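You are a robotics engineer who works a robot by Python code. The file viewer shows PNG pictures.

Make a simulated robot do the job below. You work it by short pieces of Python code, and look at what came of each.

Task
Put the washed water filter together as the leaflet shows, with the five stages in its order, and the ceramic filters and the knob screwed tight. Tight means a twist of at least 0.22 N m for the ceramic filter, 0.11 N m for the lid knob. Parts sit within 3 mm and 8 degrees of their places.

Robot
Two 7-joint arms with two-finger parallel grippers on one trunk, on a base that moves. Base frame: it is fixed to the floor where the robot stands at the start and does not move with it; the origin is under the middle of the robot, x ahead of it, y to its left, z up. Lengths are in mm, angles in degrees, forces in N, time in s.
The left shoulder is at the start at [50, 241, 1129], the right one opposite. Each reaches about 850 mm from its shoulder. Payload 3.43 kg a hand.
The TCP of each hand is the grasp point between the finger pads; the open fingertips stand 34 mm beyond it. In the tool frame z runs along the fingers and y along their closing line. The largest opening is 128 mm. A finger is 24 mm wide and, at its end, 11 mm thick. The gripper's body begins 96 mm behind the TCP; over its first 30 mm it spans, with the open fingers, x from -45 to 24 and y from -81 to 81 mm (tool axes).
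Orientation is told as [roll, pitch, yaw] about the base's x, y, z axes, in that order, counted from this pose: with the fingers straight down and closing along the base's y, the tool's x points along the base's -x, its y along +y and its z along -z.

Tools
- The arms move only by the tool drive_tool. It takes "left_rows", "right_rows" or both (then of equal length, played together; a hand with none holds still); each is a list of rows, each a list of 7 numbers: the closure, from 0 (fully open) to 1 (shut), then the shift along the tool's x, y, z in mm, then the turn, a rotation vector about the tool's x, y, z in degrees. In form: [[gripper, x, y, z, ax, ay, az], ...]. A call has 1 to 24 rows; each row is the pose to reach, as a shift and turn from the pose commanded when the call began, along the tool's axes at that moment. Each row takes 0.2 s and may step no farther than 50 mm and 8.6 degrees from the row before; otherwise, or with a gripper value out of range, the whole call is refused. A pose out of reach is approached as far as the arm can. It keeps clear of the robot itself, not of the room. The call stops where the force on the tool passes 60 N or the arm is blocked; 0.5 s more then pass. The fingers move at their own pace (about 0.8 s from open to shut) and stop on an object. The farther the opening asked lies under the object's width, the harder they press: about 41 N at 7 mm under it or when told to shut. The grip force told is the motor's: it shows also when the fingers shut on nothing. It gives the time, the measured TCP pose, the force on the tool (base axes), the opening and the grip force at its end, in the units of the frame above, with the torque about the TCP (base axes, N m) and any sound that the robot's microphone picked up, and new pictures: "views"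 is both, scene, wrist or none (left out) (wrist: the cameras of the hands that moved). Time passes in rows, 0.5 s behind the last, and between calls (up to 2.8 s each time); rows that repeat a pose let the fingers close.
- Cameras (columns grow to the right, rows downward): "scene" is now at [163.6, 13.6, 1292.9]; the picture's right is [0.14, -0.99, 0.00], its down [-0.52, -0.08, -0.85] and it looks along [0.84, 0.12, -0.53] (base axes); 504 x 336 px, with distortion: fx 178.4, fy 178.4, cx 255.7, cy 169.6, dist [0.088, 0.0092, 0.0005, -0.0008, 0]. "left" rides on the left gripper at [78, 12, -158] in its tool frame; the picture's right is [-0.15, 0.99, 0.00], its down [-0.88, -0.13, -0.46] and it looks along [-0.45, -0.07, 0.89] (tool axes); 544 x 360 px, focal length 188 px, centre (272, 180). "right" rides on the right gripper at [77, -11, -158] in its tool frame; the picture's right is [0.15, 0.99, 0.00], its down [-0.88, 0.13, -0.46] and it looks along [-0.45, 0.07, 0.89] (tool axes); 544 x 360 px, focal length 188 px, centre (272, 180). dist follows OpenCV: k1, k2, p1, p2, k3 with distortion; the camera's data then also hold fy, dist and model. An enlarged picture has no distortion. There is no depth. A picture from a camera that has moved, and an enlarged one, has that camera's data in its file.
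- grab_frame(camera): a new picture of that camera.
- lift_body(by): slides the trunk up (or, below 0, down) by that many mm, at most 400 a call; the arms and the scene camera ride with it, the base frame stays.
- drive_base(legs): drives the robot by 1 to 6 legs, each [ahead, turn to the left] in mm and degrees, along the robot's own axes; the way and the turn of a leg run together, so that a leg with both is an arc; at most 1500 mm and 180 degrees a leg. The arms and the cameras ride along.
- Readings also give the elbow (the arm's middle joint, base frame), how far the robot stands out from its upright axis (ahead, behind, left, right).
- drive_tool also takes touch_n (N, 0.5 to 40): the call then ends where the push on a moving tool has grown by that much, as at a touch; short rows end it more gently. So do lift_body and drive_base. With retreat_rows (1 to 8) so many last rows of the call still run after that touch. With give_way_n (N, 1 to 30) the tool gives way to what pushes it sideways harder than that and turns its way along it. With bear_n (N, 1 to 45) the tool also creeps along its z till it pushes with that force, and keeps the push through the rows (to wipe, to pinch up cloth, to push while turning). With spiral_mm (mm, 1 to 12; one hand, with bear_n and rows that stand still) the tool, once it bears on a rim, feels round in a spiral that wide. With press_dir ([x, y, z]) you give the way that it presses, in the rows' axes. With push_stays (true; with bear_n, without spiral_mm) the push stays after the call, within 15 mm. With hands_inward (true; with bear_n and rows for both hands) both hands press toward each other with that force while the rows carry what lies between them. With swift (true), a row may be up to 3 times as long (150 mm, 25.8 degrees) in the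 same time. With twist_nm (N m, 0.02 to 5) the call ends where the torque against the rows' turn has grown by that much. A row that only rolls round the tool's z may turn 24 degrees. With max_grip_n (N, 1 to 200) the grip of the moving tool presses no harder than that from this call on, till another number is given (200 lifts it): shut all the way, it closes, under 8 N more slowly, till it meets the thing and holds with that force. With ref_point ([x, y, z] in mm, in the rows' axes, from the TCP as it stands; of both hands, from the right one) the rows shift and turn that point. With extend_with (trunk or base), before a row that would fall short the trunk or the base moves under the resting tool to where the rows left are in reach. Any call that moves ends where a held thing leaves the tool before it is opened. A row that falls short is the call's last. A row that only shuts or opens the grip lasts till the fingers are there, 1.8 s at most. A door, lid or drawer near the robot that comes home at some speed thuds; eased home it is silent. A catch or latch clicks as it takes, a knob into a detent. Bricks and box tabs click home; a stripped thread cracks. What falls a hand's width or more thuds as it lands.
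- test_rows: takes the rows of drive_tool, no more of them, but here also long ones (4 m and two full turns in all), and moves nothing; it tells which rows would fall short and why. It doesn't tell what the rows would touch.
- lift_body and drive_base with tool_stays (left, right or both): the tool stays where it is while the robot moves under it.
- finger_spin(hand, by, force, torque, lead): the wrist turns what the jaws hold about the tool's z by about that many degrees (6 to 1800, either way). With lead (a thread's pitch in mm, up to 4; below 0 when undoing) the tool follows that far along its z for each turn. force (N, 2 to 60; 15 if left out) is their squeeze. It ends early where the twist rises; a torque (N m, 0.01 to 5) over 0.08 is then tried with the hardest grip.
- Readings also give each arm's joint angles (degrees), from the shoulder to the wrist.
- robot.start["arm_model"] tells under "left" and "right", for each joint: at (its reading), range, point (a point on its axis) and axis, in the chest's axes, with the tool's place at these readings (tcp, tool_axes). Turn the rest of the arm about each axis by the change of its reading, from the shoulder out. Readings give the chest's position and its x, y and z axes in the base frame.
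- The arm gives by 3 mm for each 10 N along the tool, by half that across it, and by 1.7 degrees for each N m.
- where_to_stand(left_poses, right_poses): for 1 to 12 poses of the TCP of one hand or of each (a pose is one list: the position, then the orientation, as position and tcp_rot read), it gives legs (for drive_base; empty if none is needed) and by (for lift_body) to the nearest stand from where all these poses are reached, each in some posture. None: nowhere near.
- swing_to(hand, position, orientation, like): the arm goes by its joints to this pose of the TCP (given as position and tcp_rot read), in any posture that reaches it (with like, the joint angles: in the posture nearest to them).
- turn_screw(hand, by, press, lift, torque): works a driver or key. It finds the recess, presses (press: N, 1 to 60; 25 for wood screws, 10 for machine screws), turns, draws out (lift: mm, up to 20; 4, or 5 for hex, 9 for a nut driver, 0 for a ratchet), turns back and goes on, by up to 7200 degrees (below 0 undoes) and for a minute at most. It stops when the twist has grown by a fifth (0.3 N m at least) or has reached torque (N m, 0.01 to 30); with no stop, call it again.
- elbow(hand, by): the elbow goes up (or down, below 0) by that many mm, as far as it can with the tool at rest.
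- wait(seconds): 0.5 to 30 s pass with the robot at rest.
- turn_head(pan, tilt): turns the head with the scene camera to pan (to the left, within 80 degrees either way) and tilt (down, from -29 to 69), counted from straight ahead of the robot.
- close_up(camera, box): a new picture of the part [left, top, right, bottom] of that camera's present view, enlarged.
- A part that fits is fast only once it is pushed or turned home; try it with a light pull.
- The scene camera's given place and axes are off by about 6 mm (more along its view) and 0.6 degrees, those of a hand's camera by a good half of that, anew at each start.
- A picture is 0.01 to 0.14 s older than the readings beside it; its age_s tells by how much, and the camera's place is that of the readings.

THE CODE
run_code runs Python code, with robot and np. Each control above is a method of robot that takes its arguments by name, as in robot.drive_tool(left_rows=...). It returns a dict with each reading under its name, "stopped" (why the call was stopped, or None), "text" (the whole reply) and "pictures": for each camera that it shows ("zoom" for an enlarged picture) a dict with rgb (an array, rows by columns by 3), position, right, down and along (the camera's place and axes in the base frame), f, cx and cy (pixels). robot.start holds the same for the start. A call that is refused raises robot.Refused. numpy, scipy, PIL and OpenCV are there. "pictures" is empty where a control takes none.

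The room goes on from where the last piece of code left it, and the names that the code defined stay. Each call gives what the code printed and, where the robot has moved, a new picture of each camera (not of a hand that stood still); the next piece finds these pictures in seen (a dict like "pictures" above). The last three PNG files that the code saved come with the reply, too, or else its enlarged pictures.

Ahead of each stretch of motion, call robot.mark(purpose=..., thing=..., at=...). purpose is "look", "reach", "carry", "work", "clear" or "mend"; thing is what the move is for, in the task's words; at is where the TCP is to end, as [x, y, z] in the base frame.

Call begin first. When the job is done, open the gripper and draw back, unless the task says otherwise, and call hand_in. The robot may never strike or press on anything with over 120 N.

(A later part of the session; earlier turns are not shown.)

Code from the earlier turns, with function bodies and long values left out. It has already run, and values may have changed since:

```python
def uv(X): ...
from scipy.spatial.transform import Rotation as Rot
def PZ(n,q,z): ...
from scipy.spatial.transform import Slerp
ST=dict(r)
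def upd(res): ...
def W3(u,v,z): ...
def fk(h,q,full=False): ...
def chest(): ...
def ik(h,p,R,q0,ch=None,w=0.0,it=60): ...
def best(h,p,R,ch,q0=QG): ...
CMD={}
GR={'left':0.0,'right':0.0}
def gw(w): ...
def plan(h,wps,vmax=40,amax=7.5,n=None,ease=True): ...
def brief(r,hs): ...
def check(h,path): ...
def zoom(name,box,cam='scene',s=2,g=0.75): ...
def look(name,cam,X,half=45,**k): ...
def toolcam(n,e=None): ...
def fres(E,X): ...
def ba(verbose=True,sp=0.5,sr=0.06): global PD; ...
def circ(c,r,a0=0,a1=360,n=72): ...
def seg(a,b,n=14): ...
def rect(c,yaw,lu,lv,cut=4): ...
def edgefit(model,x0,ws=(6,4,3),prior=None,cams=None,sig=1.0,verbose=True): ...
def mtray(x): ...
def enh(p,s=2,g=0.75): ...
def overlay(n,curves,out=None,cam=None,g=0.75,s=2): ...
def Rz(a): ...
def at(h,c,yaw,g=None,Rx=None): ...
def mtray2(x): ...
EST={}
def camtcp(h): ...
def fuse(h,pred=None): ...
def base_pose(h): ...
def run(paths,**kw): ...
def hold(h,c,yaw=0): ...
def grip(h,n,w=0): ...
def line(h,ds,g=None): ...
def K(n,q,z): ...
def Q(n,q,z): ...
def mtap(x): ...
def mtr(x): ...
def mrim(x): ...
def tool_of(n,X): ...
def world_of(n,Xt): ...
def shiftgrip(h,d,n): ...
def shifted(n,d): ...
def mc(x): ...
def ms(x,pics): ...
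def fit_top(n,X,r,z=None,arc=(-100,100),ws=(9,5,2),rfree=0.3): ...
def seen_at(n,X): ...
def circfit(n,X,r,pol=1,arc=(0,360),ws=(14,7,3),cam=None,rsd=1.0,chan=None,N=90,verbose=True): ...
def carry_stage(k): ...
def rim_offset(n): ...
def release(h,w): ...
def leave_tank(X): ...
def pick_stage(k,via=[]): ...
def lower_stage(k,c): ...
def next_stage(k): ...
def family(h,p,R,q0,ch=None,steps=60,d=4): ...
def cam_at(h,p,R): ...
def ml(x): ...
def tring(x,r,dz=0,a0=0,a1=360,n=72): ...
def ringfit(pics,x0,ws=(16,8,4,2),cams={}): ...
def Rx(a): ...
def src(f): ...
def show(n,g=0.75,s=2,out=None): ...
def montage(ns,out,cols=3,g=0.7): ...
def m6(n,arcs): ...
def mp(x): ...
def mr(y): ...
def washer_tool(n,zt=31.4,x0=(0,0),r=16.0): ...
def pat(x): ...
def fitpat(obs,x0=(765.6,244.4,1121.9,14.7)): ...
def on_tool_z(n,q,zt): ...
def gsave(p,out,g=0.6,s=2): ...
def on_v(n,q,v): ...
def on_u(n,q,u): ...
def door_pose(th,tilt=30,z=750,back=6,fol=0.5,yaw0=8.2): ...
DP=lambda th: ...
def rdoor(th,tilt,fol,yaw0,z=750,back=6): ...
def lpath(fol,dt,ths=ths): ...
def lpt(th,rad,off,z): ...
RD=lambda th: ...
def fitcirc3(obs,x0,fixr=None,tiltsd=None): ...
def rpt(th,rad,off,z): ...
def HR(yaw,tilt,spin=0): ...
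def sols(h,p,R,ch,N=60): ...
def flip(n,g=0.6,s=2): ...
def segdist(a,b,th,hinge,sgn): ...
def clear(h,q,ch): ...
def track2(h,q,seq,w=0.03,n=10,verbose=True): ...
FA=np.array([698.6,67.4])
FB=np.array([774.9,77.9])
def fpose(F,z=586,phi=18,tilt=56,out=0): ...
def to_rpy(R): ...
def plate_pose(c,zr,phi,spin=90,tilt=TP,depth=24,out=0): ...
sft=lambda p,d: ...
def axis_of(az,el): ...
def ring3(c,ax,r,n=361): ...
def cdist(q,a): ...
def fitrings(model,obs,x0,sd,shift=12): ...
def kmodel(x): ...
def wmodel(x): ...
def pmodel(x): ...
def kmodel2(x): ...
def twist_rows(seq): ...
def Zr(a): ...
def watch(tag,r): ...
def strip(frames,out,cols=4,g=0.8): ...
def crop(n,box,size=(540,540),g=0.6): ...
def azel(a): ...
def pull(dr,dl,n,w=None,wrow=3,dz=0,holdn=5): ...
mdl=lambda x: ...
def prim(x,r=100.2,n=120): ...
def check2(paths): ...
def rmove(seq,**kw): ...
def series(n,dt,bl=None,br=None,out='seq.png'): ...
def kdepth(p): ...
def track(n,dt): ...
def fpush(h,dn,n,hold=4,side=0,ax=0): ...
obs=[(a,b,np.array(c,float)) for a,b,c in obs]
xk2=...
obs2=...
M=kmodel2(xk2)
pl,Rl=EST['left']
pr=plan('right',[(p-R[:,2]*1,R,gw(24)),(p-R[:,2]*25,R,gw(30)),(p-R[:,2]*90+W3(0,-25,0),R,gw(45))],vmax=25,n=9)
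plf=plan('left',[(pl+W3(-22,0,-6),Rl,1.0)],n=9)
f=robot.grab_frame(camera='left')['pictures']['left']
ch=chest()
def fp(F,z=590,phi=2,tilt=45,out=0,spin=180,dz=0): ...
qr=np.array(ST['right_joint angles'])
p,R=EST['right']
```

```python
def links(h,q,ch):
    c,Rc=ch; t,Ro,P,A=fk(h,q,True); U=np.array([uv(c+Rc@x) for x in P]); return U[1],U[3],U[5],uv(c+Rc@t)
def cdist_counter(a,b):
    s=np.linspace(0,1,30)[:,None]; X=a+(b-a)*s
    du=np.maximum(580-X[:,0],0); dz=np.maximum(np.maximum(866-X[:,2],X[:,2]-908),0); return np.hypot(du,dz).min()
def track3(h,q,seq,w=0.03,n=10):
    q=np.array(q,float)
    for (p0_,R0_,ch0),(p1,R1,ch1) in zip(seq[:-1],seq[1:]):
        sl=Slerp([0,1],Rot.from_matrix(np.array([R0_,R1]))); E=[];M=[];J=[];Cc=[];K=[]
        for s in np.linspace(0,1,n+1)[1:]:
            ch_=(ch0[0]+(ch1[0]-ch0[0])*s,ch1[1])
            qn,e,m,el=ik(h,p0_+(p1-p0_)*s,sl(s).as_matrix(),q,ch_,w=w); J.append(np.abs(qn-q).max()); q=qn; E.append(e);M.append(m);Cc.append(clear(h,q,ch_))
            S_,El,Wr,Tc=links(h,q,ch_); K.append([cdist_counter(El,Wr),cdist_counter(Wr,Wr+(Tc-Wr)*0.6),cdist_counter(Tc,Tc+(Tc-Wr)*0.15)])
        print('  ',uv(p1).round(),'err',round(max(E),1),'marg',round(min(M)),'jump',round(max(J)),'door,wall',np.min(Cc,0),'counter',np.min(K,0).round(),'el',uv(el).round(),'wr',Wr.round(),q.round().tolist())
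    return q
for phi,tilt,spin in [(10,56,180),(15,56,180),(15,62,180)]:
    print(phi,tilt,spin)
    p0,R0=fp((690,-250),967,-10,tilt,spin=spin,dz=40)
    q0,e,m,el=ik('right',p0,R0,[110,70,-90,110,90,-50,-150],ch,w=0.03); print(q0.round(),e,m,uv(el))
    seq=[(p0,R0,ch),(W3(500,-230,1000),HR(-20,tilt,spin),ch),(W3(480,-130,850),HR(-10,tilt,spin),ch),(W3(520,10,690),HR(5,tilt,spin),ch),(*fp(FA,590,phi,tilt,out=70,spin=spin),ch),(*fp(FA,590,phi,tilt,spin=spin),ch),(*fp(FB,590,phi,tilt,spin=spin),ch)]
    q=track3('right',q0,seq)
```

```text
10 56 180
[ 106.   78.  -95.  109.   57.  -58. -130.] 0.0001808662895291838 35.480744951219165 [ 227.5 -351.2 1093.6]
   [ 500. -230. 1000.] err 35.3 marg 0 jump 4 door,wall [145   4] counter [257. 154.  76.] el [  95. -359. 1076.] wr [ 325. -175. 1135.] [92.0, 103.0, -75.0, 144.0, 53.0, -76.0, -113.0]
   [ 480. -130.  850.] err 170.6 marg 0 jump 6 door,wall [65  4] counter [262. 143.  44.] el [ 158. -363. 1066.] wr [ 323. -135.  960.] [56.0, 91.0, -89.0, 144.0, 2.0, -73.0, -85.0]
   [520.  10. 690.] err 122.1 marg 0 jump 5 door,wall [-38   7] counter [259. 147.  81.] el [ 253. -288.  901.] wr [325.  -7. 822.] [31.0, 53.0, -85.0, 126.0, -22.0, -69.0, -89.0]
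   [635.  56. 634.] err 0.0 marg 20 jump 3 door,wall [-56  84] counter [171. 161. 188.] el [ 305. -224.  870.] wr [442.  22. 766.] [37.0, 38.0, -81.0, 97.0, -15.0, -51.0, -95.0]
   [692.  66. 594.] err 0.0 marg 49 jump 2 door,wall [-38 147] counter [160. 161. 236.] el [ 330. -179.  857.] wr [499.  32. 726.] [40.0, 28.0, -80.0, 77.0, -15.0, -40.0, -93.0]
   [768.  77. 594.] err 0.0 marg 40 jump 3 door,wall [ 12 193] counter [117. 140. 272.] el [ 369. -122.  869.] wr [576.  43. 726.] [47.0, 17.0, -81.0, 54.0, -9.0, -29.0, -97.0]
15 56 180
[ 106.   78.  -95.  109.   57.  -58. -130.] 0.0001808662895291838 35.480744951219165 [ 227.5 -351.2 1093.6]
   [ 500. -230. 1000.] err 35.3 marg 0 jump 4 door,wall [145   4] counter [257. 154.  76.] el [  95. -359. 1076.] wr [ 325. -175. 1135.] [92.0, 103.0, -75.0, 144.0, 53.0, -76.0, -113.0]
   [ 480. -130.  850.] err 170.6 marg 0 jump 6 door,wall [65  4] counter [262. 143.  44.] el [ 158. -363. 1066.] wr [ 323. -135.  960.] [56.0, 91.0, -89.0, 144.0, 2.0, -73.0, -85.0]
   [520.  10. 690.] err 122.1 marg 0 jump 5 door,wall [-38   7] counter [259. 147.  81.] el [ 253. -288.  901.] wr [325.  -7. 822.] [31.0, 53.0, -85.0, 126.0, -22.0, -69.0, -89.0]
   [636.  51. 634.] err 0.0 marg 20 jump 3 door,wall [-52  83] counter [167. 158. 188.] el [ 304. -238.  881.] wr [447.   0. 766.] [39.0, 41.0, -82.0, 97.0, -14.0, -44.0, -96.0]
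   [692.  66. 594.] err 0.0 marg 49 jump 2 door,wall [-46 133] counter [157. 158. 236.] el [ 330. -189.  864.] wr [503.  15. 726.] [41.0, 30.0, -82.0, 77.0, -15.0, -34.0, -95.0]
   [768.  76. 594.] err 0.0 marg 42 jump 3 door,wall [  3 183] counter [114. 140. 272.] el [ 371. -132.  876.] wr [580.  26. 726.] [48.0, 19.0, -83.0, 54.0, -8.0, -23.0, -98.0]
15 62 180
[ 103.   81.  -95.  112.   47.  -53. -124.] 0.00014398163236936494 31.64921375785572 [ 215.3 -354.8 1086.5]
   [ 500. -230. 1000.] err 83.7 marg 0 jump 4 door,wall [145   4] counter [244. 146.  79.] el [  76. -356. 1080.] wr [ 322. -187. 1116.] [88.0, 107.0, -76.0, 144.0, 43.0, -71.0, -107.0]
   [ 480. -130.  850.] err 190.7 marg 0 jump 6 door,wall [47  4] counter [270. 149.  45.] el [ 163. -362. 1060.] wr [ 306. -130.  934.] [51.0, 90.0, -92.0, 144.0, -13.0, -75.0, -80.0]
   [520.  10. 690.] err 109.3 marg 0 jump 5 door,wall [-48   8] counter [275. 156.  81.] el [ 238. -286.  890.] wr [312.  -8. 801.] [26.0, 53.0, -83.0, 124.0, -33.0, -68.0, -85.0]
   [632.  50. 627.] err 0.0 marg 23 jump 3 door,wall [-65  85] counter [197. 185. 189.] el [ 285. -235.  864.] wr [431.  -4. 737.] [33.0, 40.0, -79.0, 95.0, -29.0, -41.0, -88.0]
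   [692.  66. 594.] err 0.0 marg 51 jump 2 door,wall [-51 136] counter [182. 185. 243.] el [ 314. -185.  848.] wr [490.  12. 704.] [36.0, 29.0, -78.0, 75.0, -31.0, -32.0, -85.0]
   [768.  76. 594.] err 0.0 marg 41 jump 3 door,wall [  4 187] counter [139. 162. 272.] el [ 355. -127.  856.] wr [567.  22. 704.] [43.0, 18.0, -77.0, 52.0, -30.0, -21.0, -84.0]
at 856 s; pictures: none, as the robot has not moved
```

```python
zoom('s2',[170,150,320,250],g=0.6)
ql=np.array(ST['left_joint angles']); pl,Rl=EST['left']
for cz,phi,tilt in [(970,-35,55),(970,-28,58),(940,-28,60)]:
    ch2=(np.array([ch[0][0],ch[0][1],cz]),ch[1]); print(cz,phi,tilt)
    seq=[(pl,Rl,ch),(pl+[0,0,45],Rl,ch),(W3(510,-20,960),HR(-58,50,0),ch),(W3(500,60,780),HR(-50,45,0),ch2),(*fp(FA,590,phi,tilt,out=80,spin=0),ch2),(*fp(FA,590,phi,tilt,spin=0),ch2),(*fp(FB,590,phi,tilt,spin=0),ch2),(*fp(FB,590,phi,tilt,spin=0,out=60),ch2),(W3(520,90,720),HR(-45,45,0),ch2),(W3(500,100,860),HR(-50,45,0),ch2),(W3(520,150,1020),HR(-50,50,0),ch2),(*fp((640,230),970,-35,tilt,spin=0,dz=30),ch2)]
    q=track3('left',ql,seq)
```

```text
970 -35 55
   [ 584. -106.  984.] err 0.0 marg 15 jump 1 door,wall [176 738] counter [176.  87.  19.] el [ 444.  371. 1058.] wr [ 480.   75. 1093.] [87.0, -8.0, -83.0, 80.0, 50.0, -44.0, 40.0]
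   [510. -20. 960.] err 0.0 marg 17 jump 3 door,wall [176 745] counter [202. 127.  47.] el [ 450.  429. 1073.] wr [ 414.  133. 1112.] [90.0, 3.0, -83.0, 104.0, 55.0, -62.0, 50.0]
   [500.  60. 780.] err 0.0 marg 27 jump 2 door,wall [ 42 802] counter [139. 118.  57.] el [443. 484. 936.] wr [393. 188. 947.] [84.0, 13.0, -89.0, 117.0, 46.0, -67.0, 61.0]
   [640. 109. 640.] err 0.0 marg 28 jump 4 door,wall [-11 857] counter [130. 109. 120.] el [394. 506. 809.] wr [481. 220. 776.] [57.0, 17.0, -87.0, 94.0, 13.0, -49.0, 61.0]
   [693.  71. 595.] err 0.0 marg 28 jump 3 door,wall [ -2 807] counter [133. 133. 230.] el [392. 440. 789.] wr [535. 182. 730.] [54.0, 5.0, -83.0, 69.0, 14.0, -37.0, 53.0]
   [770.  82. 595.] err 0.0 marg 20 jump 3 door,wall [ 60 764] counter [112. 136. 271.] el [409. 396. 819.] wr [611. 193. 730.] [60.0, -3.0, -83.0, 44.0, 33.0, -23.0, 36.0]
   [729. 110. 629.] err 0.0 marg 22 jump 3 door,wall [ 32 772] counter [100. 102. 237.] el [403. 466. 810.] wr [571. 221. 764.] [58.0, 10.0, -80.0, 70.0, 24.0, -36.0, 43.0]
   [520.  90. 720.] err 0.0 marg 27 jump 6 door,wall [-10 844] counter [ 88.  88. 158.] el [407. 503. 830.] wr [402. 208. 887.] [62.0, 17.0, -80.0, 117.0, 32.0, -73.0, 51.0]
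   [500. 100. 860.] err 0.0 marg 21 jump 3 door,wall [ -8 871] counter [146. 115.  71.] el [437. 518. 961.] wr [ 393.  228. 1027.] [87.0, 20.0, -76.0, 122.0, 59.0, -74.0, 54.0]
   [ 520.  150. 1020.] err 0.0 marg 22 jump 3 door,wall [ 51 891] counter [160. 126.  54.] el [ 402.  568. 1061.] wr [ 404.  288. 1172.] [107.0, 29.0, -68.0, 115.0, 85.0, -72.0, 43.0]
   [ 635.  234. 1005.] err 0.0 marg 29 jump 1 door,wall [ 73 941] counter [227. 151.  76.] el [ 386.  609. 1029.] wr [ 476.  345. 1140.] [102.0, 38.0, -72.0, 109.0, 73.0, -67.0, 41.0]
970 -28 58
   [ 584. -106.  984.] err 0.0 marg 15 jump 1 door,wall [176 738] counter [176.  87.  19.] el [ 444.  371. 1058.] wr [ 480.   75. 1093.] [87.0, -8.0, -83.0, 80.0, 50.0, -44.0, 40.0]
   [510. -20. 960.] err 0.0 marg 17 jump 3 door,wall [176 745] counter [202. 127.  47.] el [ 450.  429. 1073.] wr [ 414.  133. 1112.] [90.0, 3.0, -83.0, 104.0, 55.0, -62.0, 50.0]
   [500.  60. 780.] err 0.0 marg 27 jump 2 door,wall [ 42 802] counter [139. 118.  57.] el [443. 484. 936.] wr [393. 188. 947.] [84.0, 13.0, -89.0, 117.0, 46.0, -67.0, 61.0]
   [633. 102. 637.] err 0.0 marg 27 jump 5 door,wall [  2 855] counter [140. 114. 121.] el [388. 488. 792.] wr [456. 196. 762.] [54.0, 14.0, -87.0, 94.0, 2.0, -56.0, 71.0]
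   [693.  71. 594.] err 0.0 marg 26 jump 3 door,wall [ 15 795] counter [157. 157. 234.] el [383. 428. 777.] wr [516. 165. 719.] [51.0, 3.0, -82.0, 69.0, 1.0, -42.0, 65.0]
   [769.  81. 594.] err 0.0 marg 19 jump 3 door,wall [ 66 757] counter [128. 147. 272.] el [402. 390. 808.] wr [592. 175. 719.] [58.0, -4.0, -83.0, 46.0, 12.0, -27.0, 58.0]
   [724. 105. 626.] err 0.0 marg 20 jump 3 door,wall [ 43 765] counter [119. 119. 240.] el [398. 455. 800.] wr [547. 199. 751.] [56.0, 8.0, -81.0, 72.0, 9.0, -41.0, 60.0]
   [520.  90. 720.] err 0.0 marg 27 jump 6 door,wall [ -8 835] counter [107. 106. 158.] el [413. 505. 843.] wr [402. 208. 887.] [65.0, 17.0, -83.0, 117.0, 33.0, -71.0, 53.0]
   [500. 100. 860.] err 0.0 marg 21 jump 3 door,wall [ -9 873] counter [146. 115.  71.] el [437. 519. 965.] wr [ 393.  228. 1027.] [88.0, 20.0, -77.0, 122.0, 60.0, -74.0, 54.0]
   [ 520.  150. 1020.] err 0.0 marg 22 jump 3 door,wall [ 54 892] counter [161. 126.  54.] el [ 402.  568. 1061.] wr [ 404.  288. 1172.] [107.0, 29.0, -68.0, 115.0, 85.0, -72.0, 43.0]
   [ 634.  234. 1004.] err 0.0 marg 29 jump 2 door,wall [ 69 942] counter [225. 147.  77.] el [ 383.  616. 1022.] wr [ 470.  349. 1129.] [101.0, 40.0, -72.0, 112.0, 70.0, -65.0, 43.0]
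940 -28 60
   [ 584. -106.  984.] err 0.0 marg 15 jump 1 door,wall [176 738] counter [176.  87.  19.] el [ 444.  371. 1058.] wr [ 480.   75. 1093.] [87.0, -8.0, -83.0, 80.0, 50.0, -44.0, 40.0]
   [510. -20. 960.] err 0.0 marg 17 jump 3 door,wall [176 745] counter [202. 127.  47.] el [ 450.  429. 1073.] wr [ 414.  133. 1112.] [90.0, 3.0, -83.0, 104.0, 55.0, -62.0, 50.0]
   [500.  60. 780.] err 0.0 marg 26 jump 1 door,wall [ 36 802] counter [136. 118.  57.] el [445. 483. 925.] wr [393. 188. 947.] [87.0, 13.0, -86.0, 118.0, 51.0, -69.0, 60.0]
   [631. 103. 634.] err 0.0 marg 27 jump 5 door,wall [ -1 854] counter [137. 116. 121.] el [395. 494. 776.] wr [451. 199. 752.] [57.0, 15.0, -88.0, 98.0, 2.0, -58.0, 73.0]
   [692.  71. 594.] err 0.0 marg 28 jump 3 door,wall [  9 805] counter [166. 166. 236.] el [389. 438. 755.] wr [512. 167. 712.] [53.0, 5.0, -82.0, 75.0, 1.0, -45.0, 66.0]
   [769.  81. 594.] err 0.0 marg 22 jump 3 door,wall [ 61 773] counter [140. 154. 272.] el [407. 406. 783.] wr [588. 177. 712.] [59.0, -1.0, -82.0, 53.0, 10.0, -31.0, 60.0]
   [723. 106. 624.] err 0.0 marg 23 jump 3 door,wall [ 33 780] counter [130. 130. 242.] el [402. 465. 777.] wr [542. 202. 742.] [58.0, 10.0, -81.0, 77.0, 9.0, -43.0, 62.0]
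   [520.  90. 720.] err 0.0 marg 26 jump 6 door,wall [ -8 843] counter [114. 112. 158.] el [422. 503. 833.] wr [402. 208. 887.] [69.0, 17.0, -81.0, 118.0, 37.0, -74.0, 54.0]
   [500. 100. 860.] err 0.0 marg 22 jump 3 door,wall [ -8 871] counter [142. 115.  71.] el [436. 520. 968.] wr [ 393.  228. 1027.] [94.0, 20.0, -76.0, 121.0, 66.0, -73.0, 54.0]
   [ 520.  150. 1020.] err 0.0 marg 23 jump 3 door,wall [ 54 893] counter [164. 126.  54.] el [ 398.  563. 1048.] wr [ 404.  288. 1172.] [111.0, 28.0, -66.0, 111.0, 89.0, -74.0, 41.0]
   [ 634.  234. 1004.] err 0.0 marg 32 jump 2 door,wall [ 47 936] counter [218. 144.  78.] el [ 381.  614. 1005.] wr [ 467.  351. 1122.] [103.0, 39.0, -71.0, 110.0, 72.0, -65.0, 42.0]
at 856 s; pictures: s2.png
```

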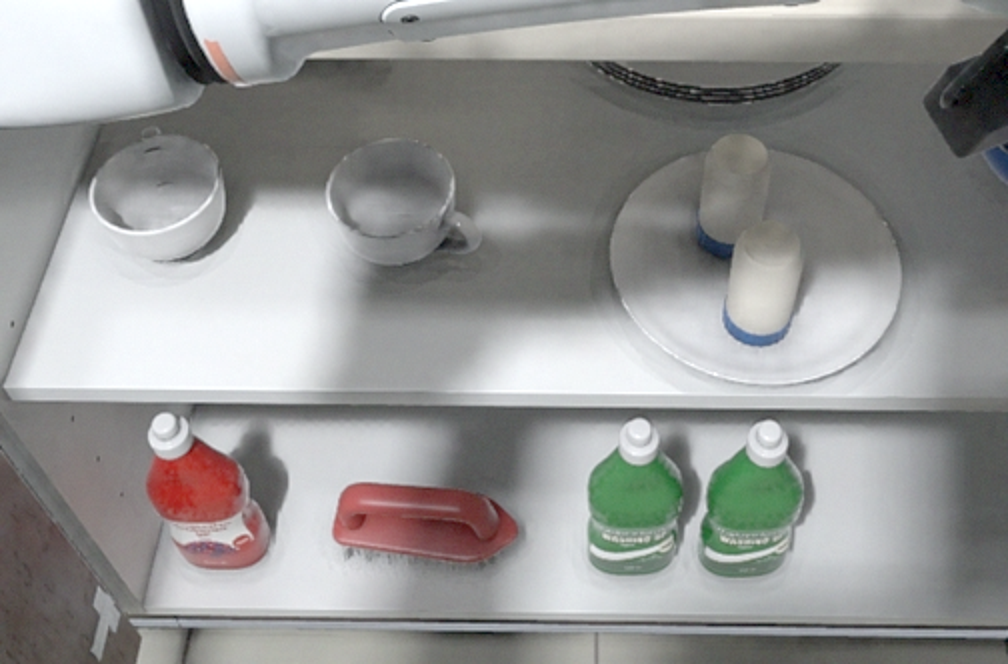

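```python
zoom('s3',[120,70,300,190],g=0.8)
for cz,phi,tilt in [(1000,-20,58),(985,-18,58)]:
    ch2=(np.array([ch[0][0],ch[0][1],cz]),ch[1]); print(cz,phi,tilt); dz=cz-ch[0][2]
    seq=[(pl,Rl,ch),(pl+[0,0,45],Rl,ch),(W3(505,-40,950),HR(-55,55,0),ch),(W3(505,-40,950+dz),HR(-55,55,0),ch2),(W3(505,-20,760),HR(-42,55,0),ch2),(W3(570,50,670),HR(-28,58,0),ch2),(*fp(FA,590,phi,tilt,out=70,spin=0),ch2),(*fp(FA,590,phi,tilt,spin=0),ch2),(*fp(FB,590,phi,tilt,spin=0),ch2),(*fp(FB,590,phi,tilt,spin=0,out=60,dz=10),ch2),(W3(580,50,680),HR(-28,58,0),ch2),(W3(510,0,780),HR(-42,55,0),ch2),(W3(505,20,900),HR(-48,55,0),ch2),(W3(520,110,1030),HR(-42,56,0),ch2),(*fp((630,300),970,-20,tilt,spin=0,dz=30,out=20),ch2),(*fp((630,300),970,-20,tilt,spin=0),ch2)]
    q=track3('left',ql,seq)
```

```text
1000 -20 58
   [ 584. -106.  984.] err 0.0 marg 15 jump 1 door,wall [176 738] counter [176.  87.  19.] el [ 444.  371. 1058.] wr [ 480.   75. 1093.] [87.0, -8.0, -83.0, 80.0, 50.0, -44.0, 40.0]
   [505. -40. 950.] err 0.0 marg 16 jump 3 door,wall [174 744] counter [193. 126.  45.] el [ 449.  412. 1050.] wr [ 394.  118. 1085.] [85.0, -0.0, -84.0, 105.0, 43.0, -63.0, 58.0]
   [505. -40. 878.] err 0.0 marg 23 jump 0 door,wall [118 779] counter [149. 122.  58.] el [449. 412. 978.] wr [ 394.  118. 1013.] [86.0, -0.0, -84.0, 105.0, 43.0, -63.0, 58.0]
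   [505. -20. 760.] err 0.0 marg 21 jump 3 door,wall [ 95 770] counter [140. 121.  61.] el [427. 403. 885.] wr [361. 109. 895.] [68.0, -2.0, -93.0, 105.0, 17.0, -71.0, 72.0]
   [570.  50. 670.] err 0.0 marg 22 jump 2 door,wall [ 53 775] counter [157. 141. 134.] el [371. 444. 794.] wr [393. 144. 795.] [48.0, 6.0, -87.0, 97.0, -5.0, -67.0, 71.0]
   [636.  90. 631.] err 0.0 marg 29 jump 1 door,wall [ 51 812] counter [171. 164. 200.] el [359. 445. 781.] wr [448. 158. 756.] [44.0, 6.0, -81.0, 85.0, -9.0, -60.0, 72.0]
   [692.  70. 594.] err 0.0 marg 20 jump 3 door,wall [ 56 763] counter [164. 164. 238.] el [366. 396. 790.] wr [504. 138. 719.] [47.0, -3.0, -81.0, 62.0, -9.0, -46.0, 73.0]
   [768.  80. 594.] err 0.0 marg 11 jump 4 door,wall [ 85 717] counter [129. 147. 272.] el [384. 350. 825.] wr [580. 149. 719.] [54.0, -12.0, -79.0, 35.0, -3.0, -29.0, 69.0]
   [721.  98. 636.] err 0.0 marg 13 jump 5 door,wall [ 70 728] counter [115. 115. 230.] el [385. 424. 810.] wr [533. 166. 761.] [52.0, 2.0, -79.0, 67.0, -1.0, -47.0, 68.0]
   [580.  50. 680.] err 0.0 marg 26 jump 4 door,wall [ 54 796] counter [117. 117. 186.] el [367. 442. 789.] wr [403. 144. 805.] [47.0, 6.0, -83.0, 97.0, -4.0, -67.0, 67.0]
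   [510.  -0. 780.] err 0.0 marg 24 jump 2 door,wall [ 56 783] counter [183. 127. 111.] el [400. 416. 832.] wr [366. 129. 915.] [57.0, 1.0, -80.0, 109.0, 14.0, -77.0, 56.0]
   [505.  20. 900.] err 0.0 marg 24 jump 3 door,wall [ 72 785] counter [140. 127.  55.] el [448. 447. 966.] wr [ 376.  164. 1035.] [83.0, 6.0, -78.0, 116.0, 41.0, -75.0, 61.0]
   [ 520.  110. 1030.] err 0.0 marg 24 jump 3 door,wall [ 93 822] counter [150. 139.  52.] el [ 417.  531. 1095.] wr [ 375.  241. 1162.] [108.0, 22.0, -73.0, 119.0, 67.0, -73.0, 63.0]
   [ 608.  308. 1015.] err 0.0 marg 19 jump 3 door,wall [ 95 914] counter [251. 164.  88.] el [ 345.  656. 1057.] wr [ 420.  377. 1140.] [104.0, 50.0, -76.0, 125.0, 63.0, -73.0, 60.0]
   [624. 302. 974.] err 0.0 marg 19 jump 1 door,wall [  88 1020] counter [240. 120.  47.] el [ 352.  653. 1038.] wr [ 436.  371. 1099.] [99.0, 49.0, -79.0, 125.0, 56.0, -69.0, 62.0]
985 -18 58
   [ 584. -106.  984.] err 0.0 marg 15 jump 1 door,wall [176 738] counter [176.  87.  19.] el [ 444.  371. 1058.] wr [ 480.   75. 1093.] [87.0, -8.0, -83.0, 80.0, 50.0, -44.0, 40.0]
   [505. -40. 950.] err 0.0 marg 16 jump 3 door,wall [174 744] counter [193. 126.  45.] el [ 449.  412. 1050.] wr [ 394.  118. 1085.] [85.0, -0.0, -84.0, 105.0, 43.0, -63.0, 58.0]
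   [505. -40. 863.] err 0.0 marg 23 jump 0 door,wall [108 779] counter [142. 120.  58.] el [449. 412. 963.] wr [394. 118. 998.] [86.0, -0.0, -84.0, 105.0, 43.0, -63.0, 58.0]
   [505. -20. 760.] err 0.0 marg 21 jump 2 door,wall [ 94 768] counter [137. 121.  67.] el [432. 401. 885.] wr [361. 109. 895.] [71.0, -2.0, -93.0, 106.0, 20.0, -72.0, 73.0]
   [570.  50. 670.] err 0.0 marg 22 jump 2 door,wall [ 53 774] counter [151. 141. 134.] el [382. 444. 791.] wr [393. 144. 795.] [51.0, 6.0, -88.0, 99.0, -2.0, -69.0, 72.0]
   [636.  88. 631.] err 0.0 marg 28 jump 1 door,wall [ 53 806] counter [174. 165. 200.] el [365. 439. 771.] wr [445. 150. 756.] [46.0, 5.0, -82.0, 86.0, -8.0, -64.0, 73.0]
   [692.  70. 594.] err 0.0 marg 20 jump 3 door,wall [ 61 762] counter [166. 165. 238.] el [371. 395. 780.] wr [502. 131. 719.] [48.0, -3.0, -81.0, 64.0, -8.0, -50.0, 74.0]
   [768.  80. 594.] err 0.0 marg 12 jump 3 door,wall [ 83 721] counter [132. 147. 272.] el [387. 354. 813.] wr [578. 142. 719.] [54.0, -11.0, -79.0, 39.0, -2.0, -34.0, 70.0]
   [720.  96. 636.] err 0.0 marg 14 jump 4 door,wall [ 71 731] counter [116. 116. 230.] el [389. 420. 800.] wr [530. 158. 761.] [53.0, 1.0, -79.0, 69.0, -0.0, -51.0, 69.0]
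   [580.  50. 680.] err 0.0 marg 25 jump 4 door,wall [ 54 793] counter [119. 119. 186.] el [374. 442. 782.] wr [403. 144. 805.] [49.0, 6.0, -83.0, 99.0, -2.0, -69.0, 67.0]
   [510.  -0. 780.] err 0.0 marg 23 jump 2 door,wall [ 56 782] counter [174. 127. 111.] el [410. 415. 832.] wr [366. 129. 915.] [60.0, 0.0, -80.0, 110.0, 17.0, -78.0, 58.0]
   [505.  20. 900.] err 0.0 marg 24 jump 3 door,wall [ 74 784] counter [137. 127.  55.] el [449. 448. 972.] wr [ 376.  164. 1035.] [87.0, 6.0, -78.0, 116.0, 44.0, -74.0, 62.0]
   [ 520.  110. 1030.] err 0.0 marg 25 jump 3 door,wall [ 97 824] counter [153. 139.  52.] el [ 413.  531. 1092.] wr [ 375.  241. 1162.] [110.0, 22.0, -73.0, 118.0, 70.0, -72.0, 62.0]
   [ 608.  308. 1015.] err 0.0 marg 20 jump 3 door,wall [ 84 913] counter [249. 164.  88.] el [ 345.  654. 1050.] wr [ 420.  377. 1140.] [106.0, 49.0, -75.0, 123.0, 65.0, -74.0, 59.0]
   [624. 302. 974.] err 0.0 marg 20 jump 1 door,wall [  77 1018] counter [240. 120.  47.] el [ 352.  652. 1031.] wr [ 436.  371. 1099.] [101.0, 49.0, -79.0, 124.0, 58.0, -70.0, 61.0]
at 856 s; pictures: s3.png
```

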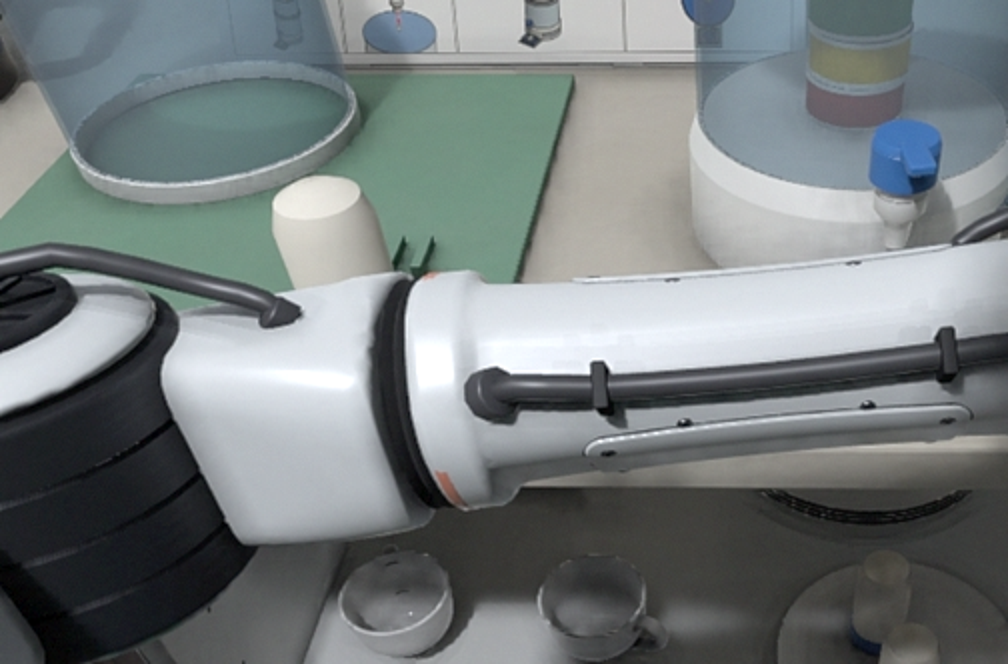

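```python
p,R=EST['right']; pl,Rl=EST['left']
PARKR=(W3(690,-150,1185),HR(10,35,180))
track3('right',np.array(ST['right_joint angles']),[(p,R,ch),(*PARKR,ch)])
robot.mark(purpose='reach',thing='ceramic filter in the cupboard',at=W3(505,-35,950).round().tolist())
pL=plan('left',[(pl+[0,0,22],Rl,1.0),(pl+W3(-12,10,48),Rl,gw(10)),(W3(505,-35,955),HR(-55,55,0),gw(50))],vmax=30)
pR=plan('right',[(*PARKR,gw(50))],n=len(pL))
if check2({'left':pL,'right':pR}):
    r=run({'left':pL,'right':pR})
    r=upd(robot.lift_body(by=-72)); brief(r,['left','right']); print(r['chest position'],r['stands out'],uv(r['left_elbow']))
    EST.clear(); CMD.clear(); fuse('left'); fuse('right')
```

```text
[ 690. -150. 1185.] err 0.0 marg 26 jump 6 door,wall [201 102] counter [334. 231. 118.] el [ 324. -265. 1211.] wr [ 557. -174. 1378.] [128.0, 47.0, -93.0, 68.0, -83.0, 89.0, 13.0]
every row is in reach
left pos [505.9, 39.1, 950.6] uv [506.3 -33.5 950.6] rot [0.3, -53.9, -47.2] F [-0.2, 1.0, 0.2] T [-0.01, -0.02, 0.0] w 49.8 gf 0.0 q [ 87.   1. -84. 106.  45. -62.  58.]
right pos [705.8, -49.0, 1184.2] uv [ 691.6 -149.2 1184.2] rot [0.2, 34.9, -161.7] F [-0.1, -0.1, -0.3] T [-0.02, 0.01, 0.01] w 49.2 gf 0.1 q [ 141.   44. -116.   68.  -69.   80.   11.]
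t 858.8 stopped: None ["left joints allow a turn about the tool's z of: [180.0, -130.0]", "right joints allow a turn about the tool's z of: [170.0, -180.0]", 'stops so far: 2, the hardest at 61 N']
left est [505.3  38.6 951. ] uv [505.7 -33.9 951. ] read-est [ 0.6  0.5 -0.4] cam-est [-0.4 -0.4  0.3]
right est [ 705.1  -48.8 1184.8] uv [ 690.9 -148.9 1184.8] read-est [ 0.7 -0.2 -0.6] cam-est [0.4 1.8 0.2]
left pos [505.2, 37.6, 877.4] uv [505.4 -34.8 877.4] rot [0.4, -53.9, -47.3] F [0.0, -0.5, -1.0] T [0.01, -0.01, 0.03] w 49.8 gf 0.0 q [ 87.   1. -84. 106.  44. -62.  58.]
right pos [704.7, -48.9, 1113.4] uv [ 690.5 -148.9 1113.4] rot [0.2, 34.9, -161.7] F [0.2, 0.5, 0.2] T [0.0, 0.02, 0.0] w 49.2 gf 0.0 q [ 141.   44. -117.   68.  -68.   79.   11.]
t 860.3 stopped: None ['stops so far: 2, the hardest at 61 N']
[63.2, 198.8, 1002.6] [630.0, 280.0, 293.0, 514.0] [447.6 415.8 984.2]
left est [504.8  38.2 878.7] uv [505.1 -34.1 878.7] read-est [ 0.4 -0.6 -1.3] cam-est [-0.3  0.5  1. ]
right est [ 704.6  -47.6 1113.2] uv [ 690.6 -147.6 1113.2] read-est [ 0.1 -1.3  0.2] cam-est [-0.1  1.  -0.2]
at 860 s; pictures: scene, right, left
```

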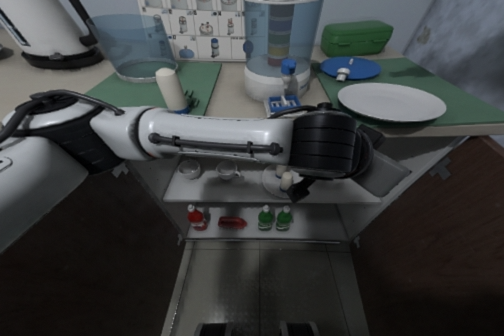

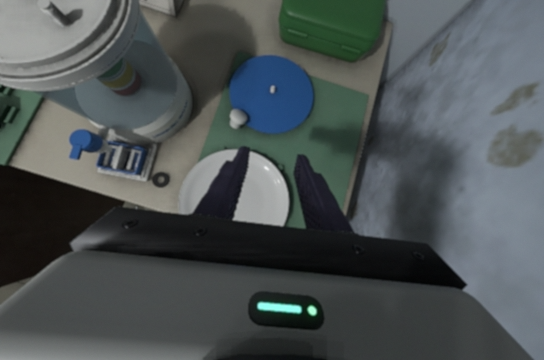

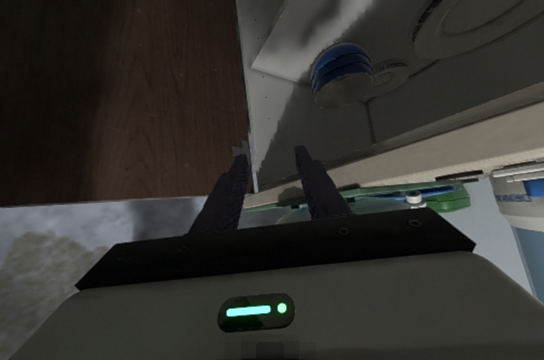

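```python
PHI,TILT=-20,58
pp,Rf=fp(FA,590,PHI,TILT,out=75,spin=0)
robot.mark(purpose='reach',thing='ceramic filter in the cupboard',at=fp(FA,590,PHI,TILT,spin=0)[0].round().tolist())
pL=plan('left',[(W3(505,-20,765),HR(-42,55,0),gw(60)),(W3(565,48,675),HR(-28,58,0),gw(72)),(pp,Rf,gw(76))],vmax=42)
if check('left',pL):
    r=run({'left':pL}); print(uv(r['left_elbow']))
    look('fa','left',W3(FA[0]+30,FA[1],575),half=90,g=0.6)
```

```text
every row is in reach
left pos [611.8, 179.2, 633.7] uv [631.1  90.1 633.7] rot [-0.6, -57.9, -10.9] F [-0.7, -0.4, 0.0] T [0.01, 0.0, 0.01] w 76.0 gf 0.2 q [  61.    6. -102.   86.   -0.  -62.   92.]
t 863.5 stopped: None ["left joints allow a turn about the tool's z of: [310.0, -130.0]", 'stops so far: 2, the hardest at 61 N']
left est [612.4 180.3 633.9] uv [631.9  91.1 633.9] read-est [-0.6 -1.1 -0.2] cam-est [-0.2  0.3 -0. ]
[410.3 440.2 849.6]
at 864 s; pictures: scene, left, fa.png
```

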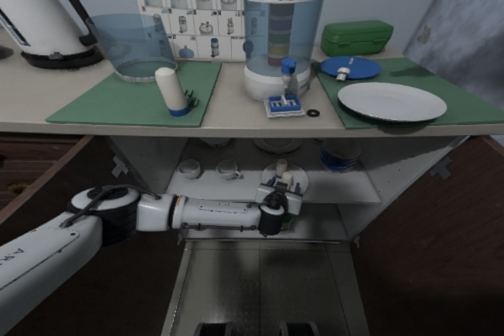

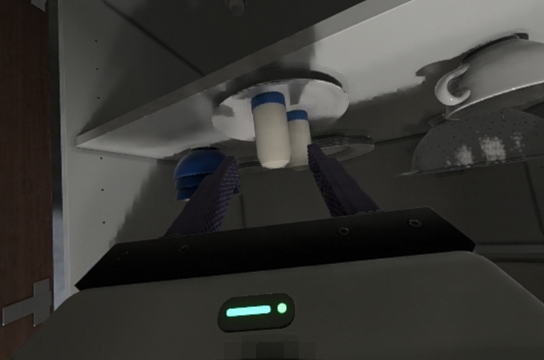

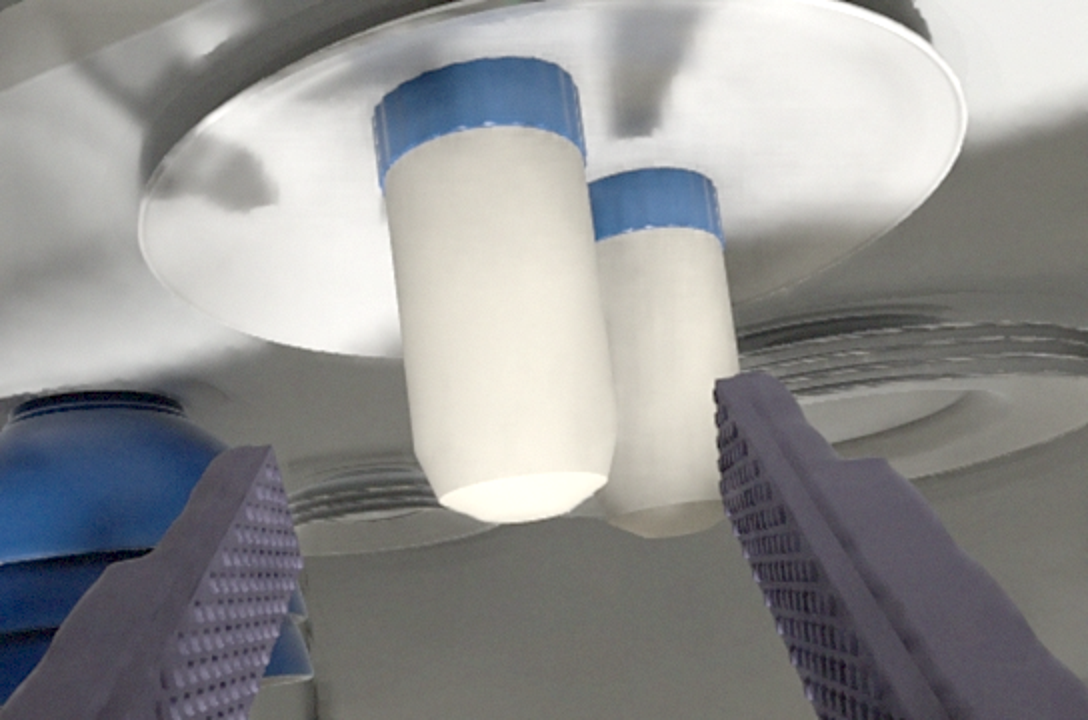

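```python
obsP=[('fa','R',np.array([(138,235),(155,180),(215,115),(300,55),(400,14),(500,-1),(830,5),(900,30),(950,72),(968,120),(950,175),(890,235),(800,283),(390,357),(290,346),(200,312),(155,275)],float))]
xP=fitrings(pmodel,obsP,[739,68,542,0,0,100.2],[20,20,20,0.5,0.5,0.3],shift=0.1)
def fmodel(x):
    c=W3(*x[:3]); ez=np.array([0,0,1.]); return {'B':ring3(c,ez,x[3]),'K':ring3(c+ez*x[4],ez,x[3]),'T':ring3(c+ez*x[5],ez,x[6])}
oA=[('fa','B',np.array([(374,115),(395,90),(440,68),(500,57),(550,62),(576,82)],float)),('fa','K',np.array([(384,180),(405,155),(450,133),(505,125),(555,132),(584,155)],float)),('fa','T',np.array([(440,500),(470,483),(540,472),(590,473),(607,482),(585,503),(520,521),(465,516)],float))]
xA=fitrings(fmodel,oA,[698.6,67.4,xP[2]-22.6+7,23,16,88,17],[20,20,3,2,3,3,3],shift=0.1)
oB=[('fa','B',np.array([(590,184),(620,173),(670,167),(705,174),(717,190)],float)),('fa','K',np.array([(597,241),(630,230),(675,226),(710,233),(723,245)],float)),('fa','T',np.array([(605,520),(640,506),(700,499),(665,538),(620,532)],float))]
xB=fitrings(fmodel,oB,[774.9,77.9,*xA[2:]],[20,20,1,.3,.3,.3,.3],shift=0.1)
overlay('fa',[pmodel(xP)['R'][::12]]+[fmodel(x)[k][::10] for x in (xA,xB) for k in 'BKT'],'o1.png')
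```

```text
[741.1  68.  539.8   0.5  -0.6 100.2] {'fa': [0.0, 0.0]} rms 1.34
[702.7  68.5 524.7  23.3  14.9  87.8  21.9] {'fa': [0.0, 0.0]} rms 1.34
[775.7  81.9 524.5  23.2  15.4  87.8  22. ] {'fa': [0.0, 0.0]} rms 1.28
at 864 s; pictures: o1.png
```

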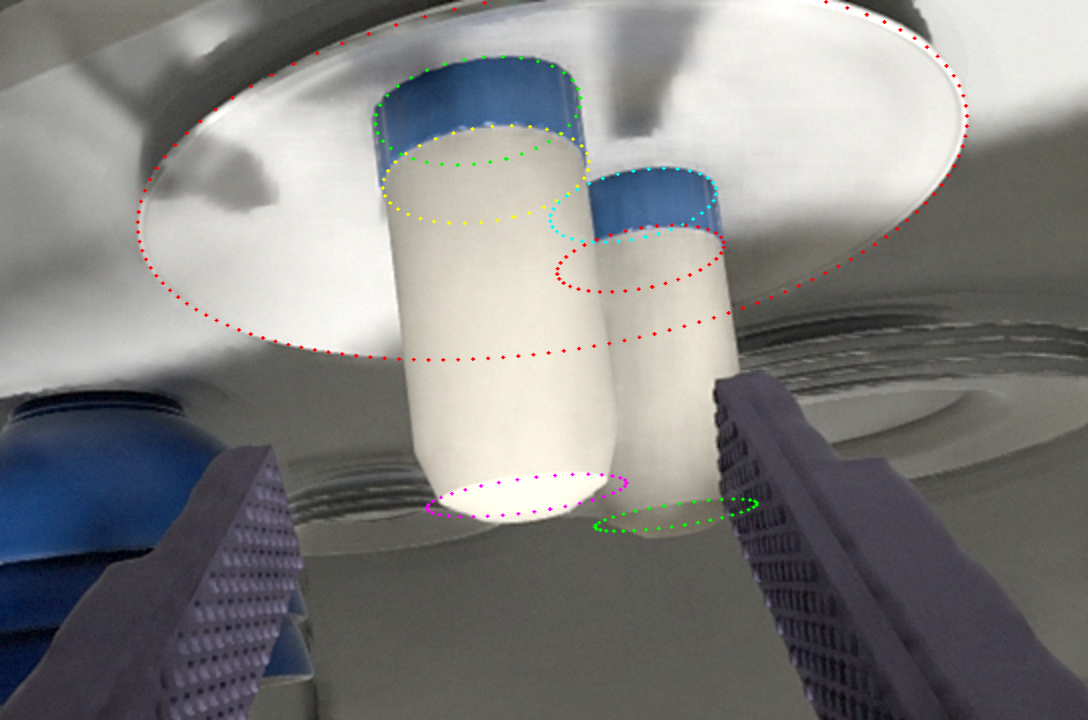

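```python
FA=np.array([702.,68.5]); FB=np.array([776.,81.]); LP=np.array([741.,68.,540.])
pg,Rf=fp(FA,582,PHI,TILT,spin=0)
pL=plan('left',[(pg,Rf,gw(68))],vmax=25)
r=run({'left':pL}); r=grip('left',20,w=30)
zoom('s3',[140,55,320,140],g=0.8)
look('fa','left',W3(FA[0],FA[1],565),half=70,g=0.6)
```

```text
left pos [677.0, 168.5, 584.0] uv [694.1  70.2 584. ] rot [-0.4, -57.9, -11.4] F [0.1, -0.4, -0.2] T [0.01, -0.04, 0.02] w 71.1 gf 0.0 q [  58.   -4. -102.   59.   -1.  -45.   92.]
t 865.4 stopped: None ["left joints allow a turn about the tool's z of: [110.0, -130.0]", 'stops so far: 2, the hardest at 61 N']
left est [677.4 168.9 585.7] uv [694.6  70.6 585.7] read-est [-0.4 -0.4 -1.7] cam-est [-0.9 -0.2  0.6]
left pos [676.9, 168.4, 584.0] uv [694.   70.1 584. ] rot [-0.4, -57.9, -11.4] F [-0.2, -0.1, 0.2] T [-0.02, 0.01, -0.03] w 43.5 gf 19.2 q [  58.   -4. -102.   59.   -1.  -45.   92.]
t 867.0 stopped: None ["left joints allow a turn about the tool's z of: [110.0, -130.0]", 'stops so far: 2, the hardest at 61 N']
at 867 s; pictures: scene, left, s3.png, fa.png
```

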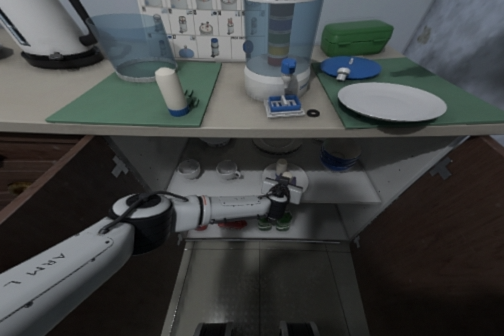

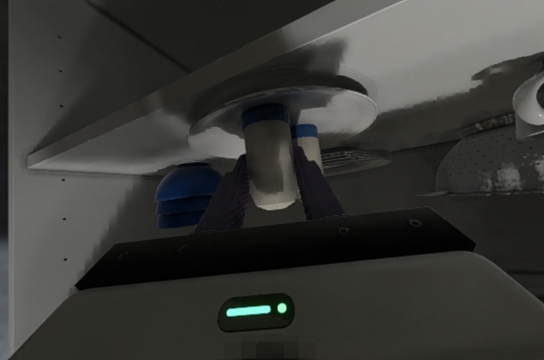

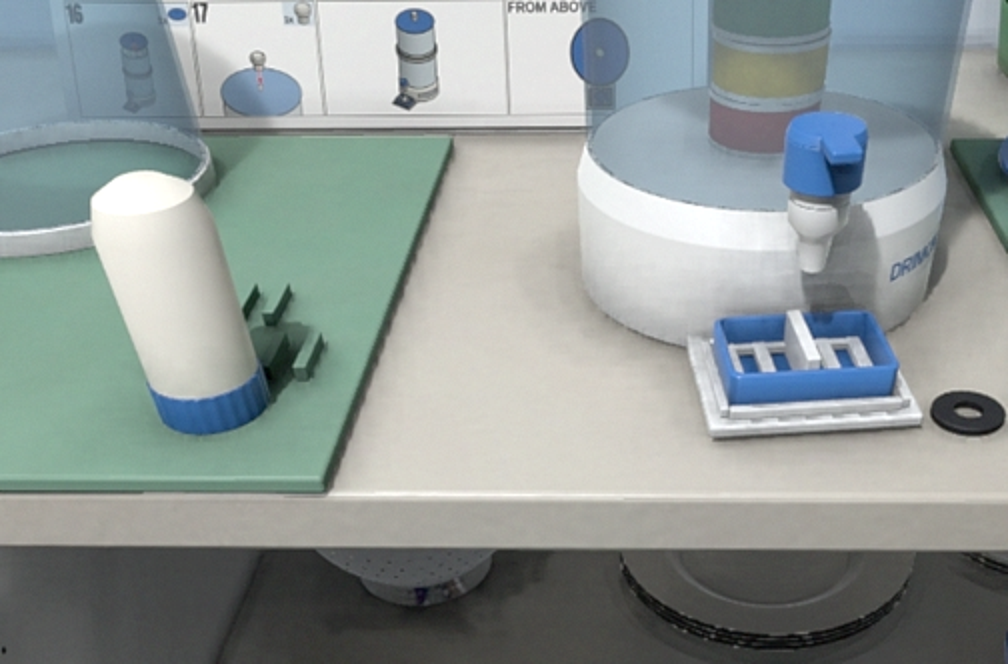

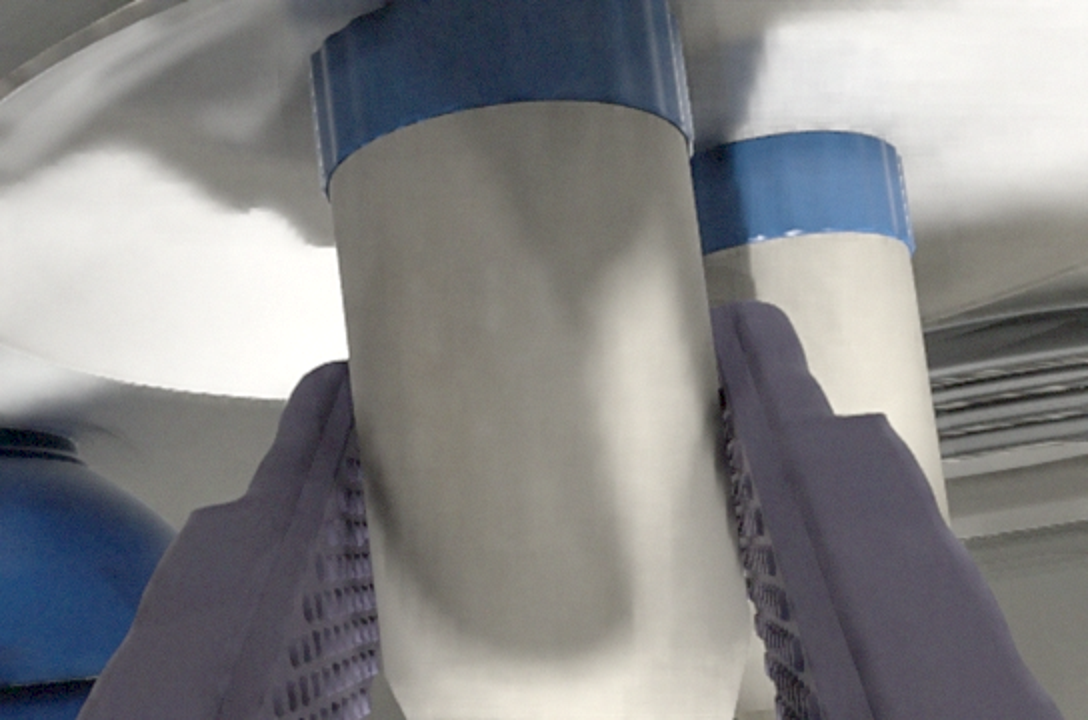

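```python
for nm,q,z in [('mat front corner',(325,490),903),('mat back corner',(452,140),907),('tray FL',(708,437),901),('tray BL',(688,342),905),('counter edge',(520,495),901),('filter0 front',(205,433),907),('washer',(968,412),904),('tank left',(582,285),902)]:
    print(nm,uv(PZ('s3',q,z)).round())
```

```text
mat front corner [594. 316. 903.]
mat back corner [969. 313. 907.]
tray FL [635. 161. 901.]
tray BL [710. 168. 905.]
counter edge [594. 238. 901.]
filter0 front [629. 373. 907.]
washer [649.  49. 904.]
tank left [776. 221. 902.]
at 867 s; pictures: none, as the robot has not moved
```

```python
SPOT1=np.array([640.,203.]); SPOT2=np.array([640.,284.])
def filter_out(spot,phi=-20):
    pl,Rl=base_pose('left'); ps,Rs=fp(spot,958+12,phi,TILT,spin=0)
    return plan('left',[(pl+[0,0,22]-Rl[:,2]*6,Rl,None),(W3(620,80,648),Rl,None),(W3(565,48,695),HR(-28,58,0),None),(W3(508,5,790),HR(-40,56,0),None),(W3(503,25,905),HR(-46,56,0),None),(W3(525,110,1010),HR(-40,57,0),None),(ps+[0,0,24]-Rs[:,2]*12,Rs,None),(ps,Rs,None)],vmax=44)
pL=filter_out(SPOT1); print(len(pL))
robot.mark(purpose='carry',thing='ceramic filter to the counter',at=fp(SPOT1,958,-20,TILT,spin=0)[0].round().tolist())
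if check('left',pL):
    r=run({'left':pL}); print(uv(r['left_elbow']))
    zoom('s3',[170,60,300,147],g=0.8)
```

```text
23
every row is in reach
left pos [598.7, 292.0, 973.2] uv [634.2 203.6 973.2] rot [0.3, -57.6, -12.1] F [0.4, 0.0, -1.4] T [0.0, 0.03, -0.01] w 43.5 gf 18.9 q [ 91.  27. -72. 115.  46. -82.  64.]
t 871.9 stopped: None ["left joints allow a turn about the tool's z of: [290.0, -160.0]", 'stops so far: 2, the hardest at 61 N']
left est [598.7 292.6 973.8] uv [634.3 204.2 973.8] read-est [-0.  -0.6 -0.6] cam-est [ 1.1 -0.8 -0.1]
[ 420.9  557.4 1009.6]
at 872 s; pictures: scene, left, s3.png
```

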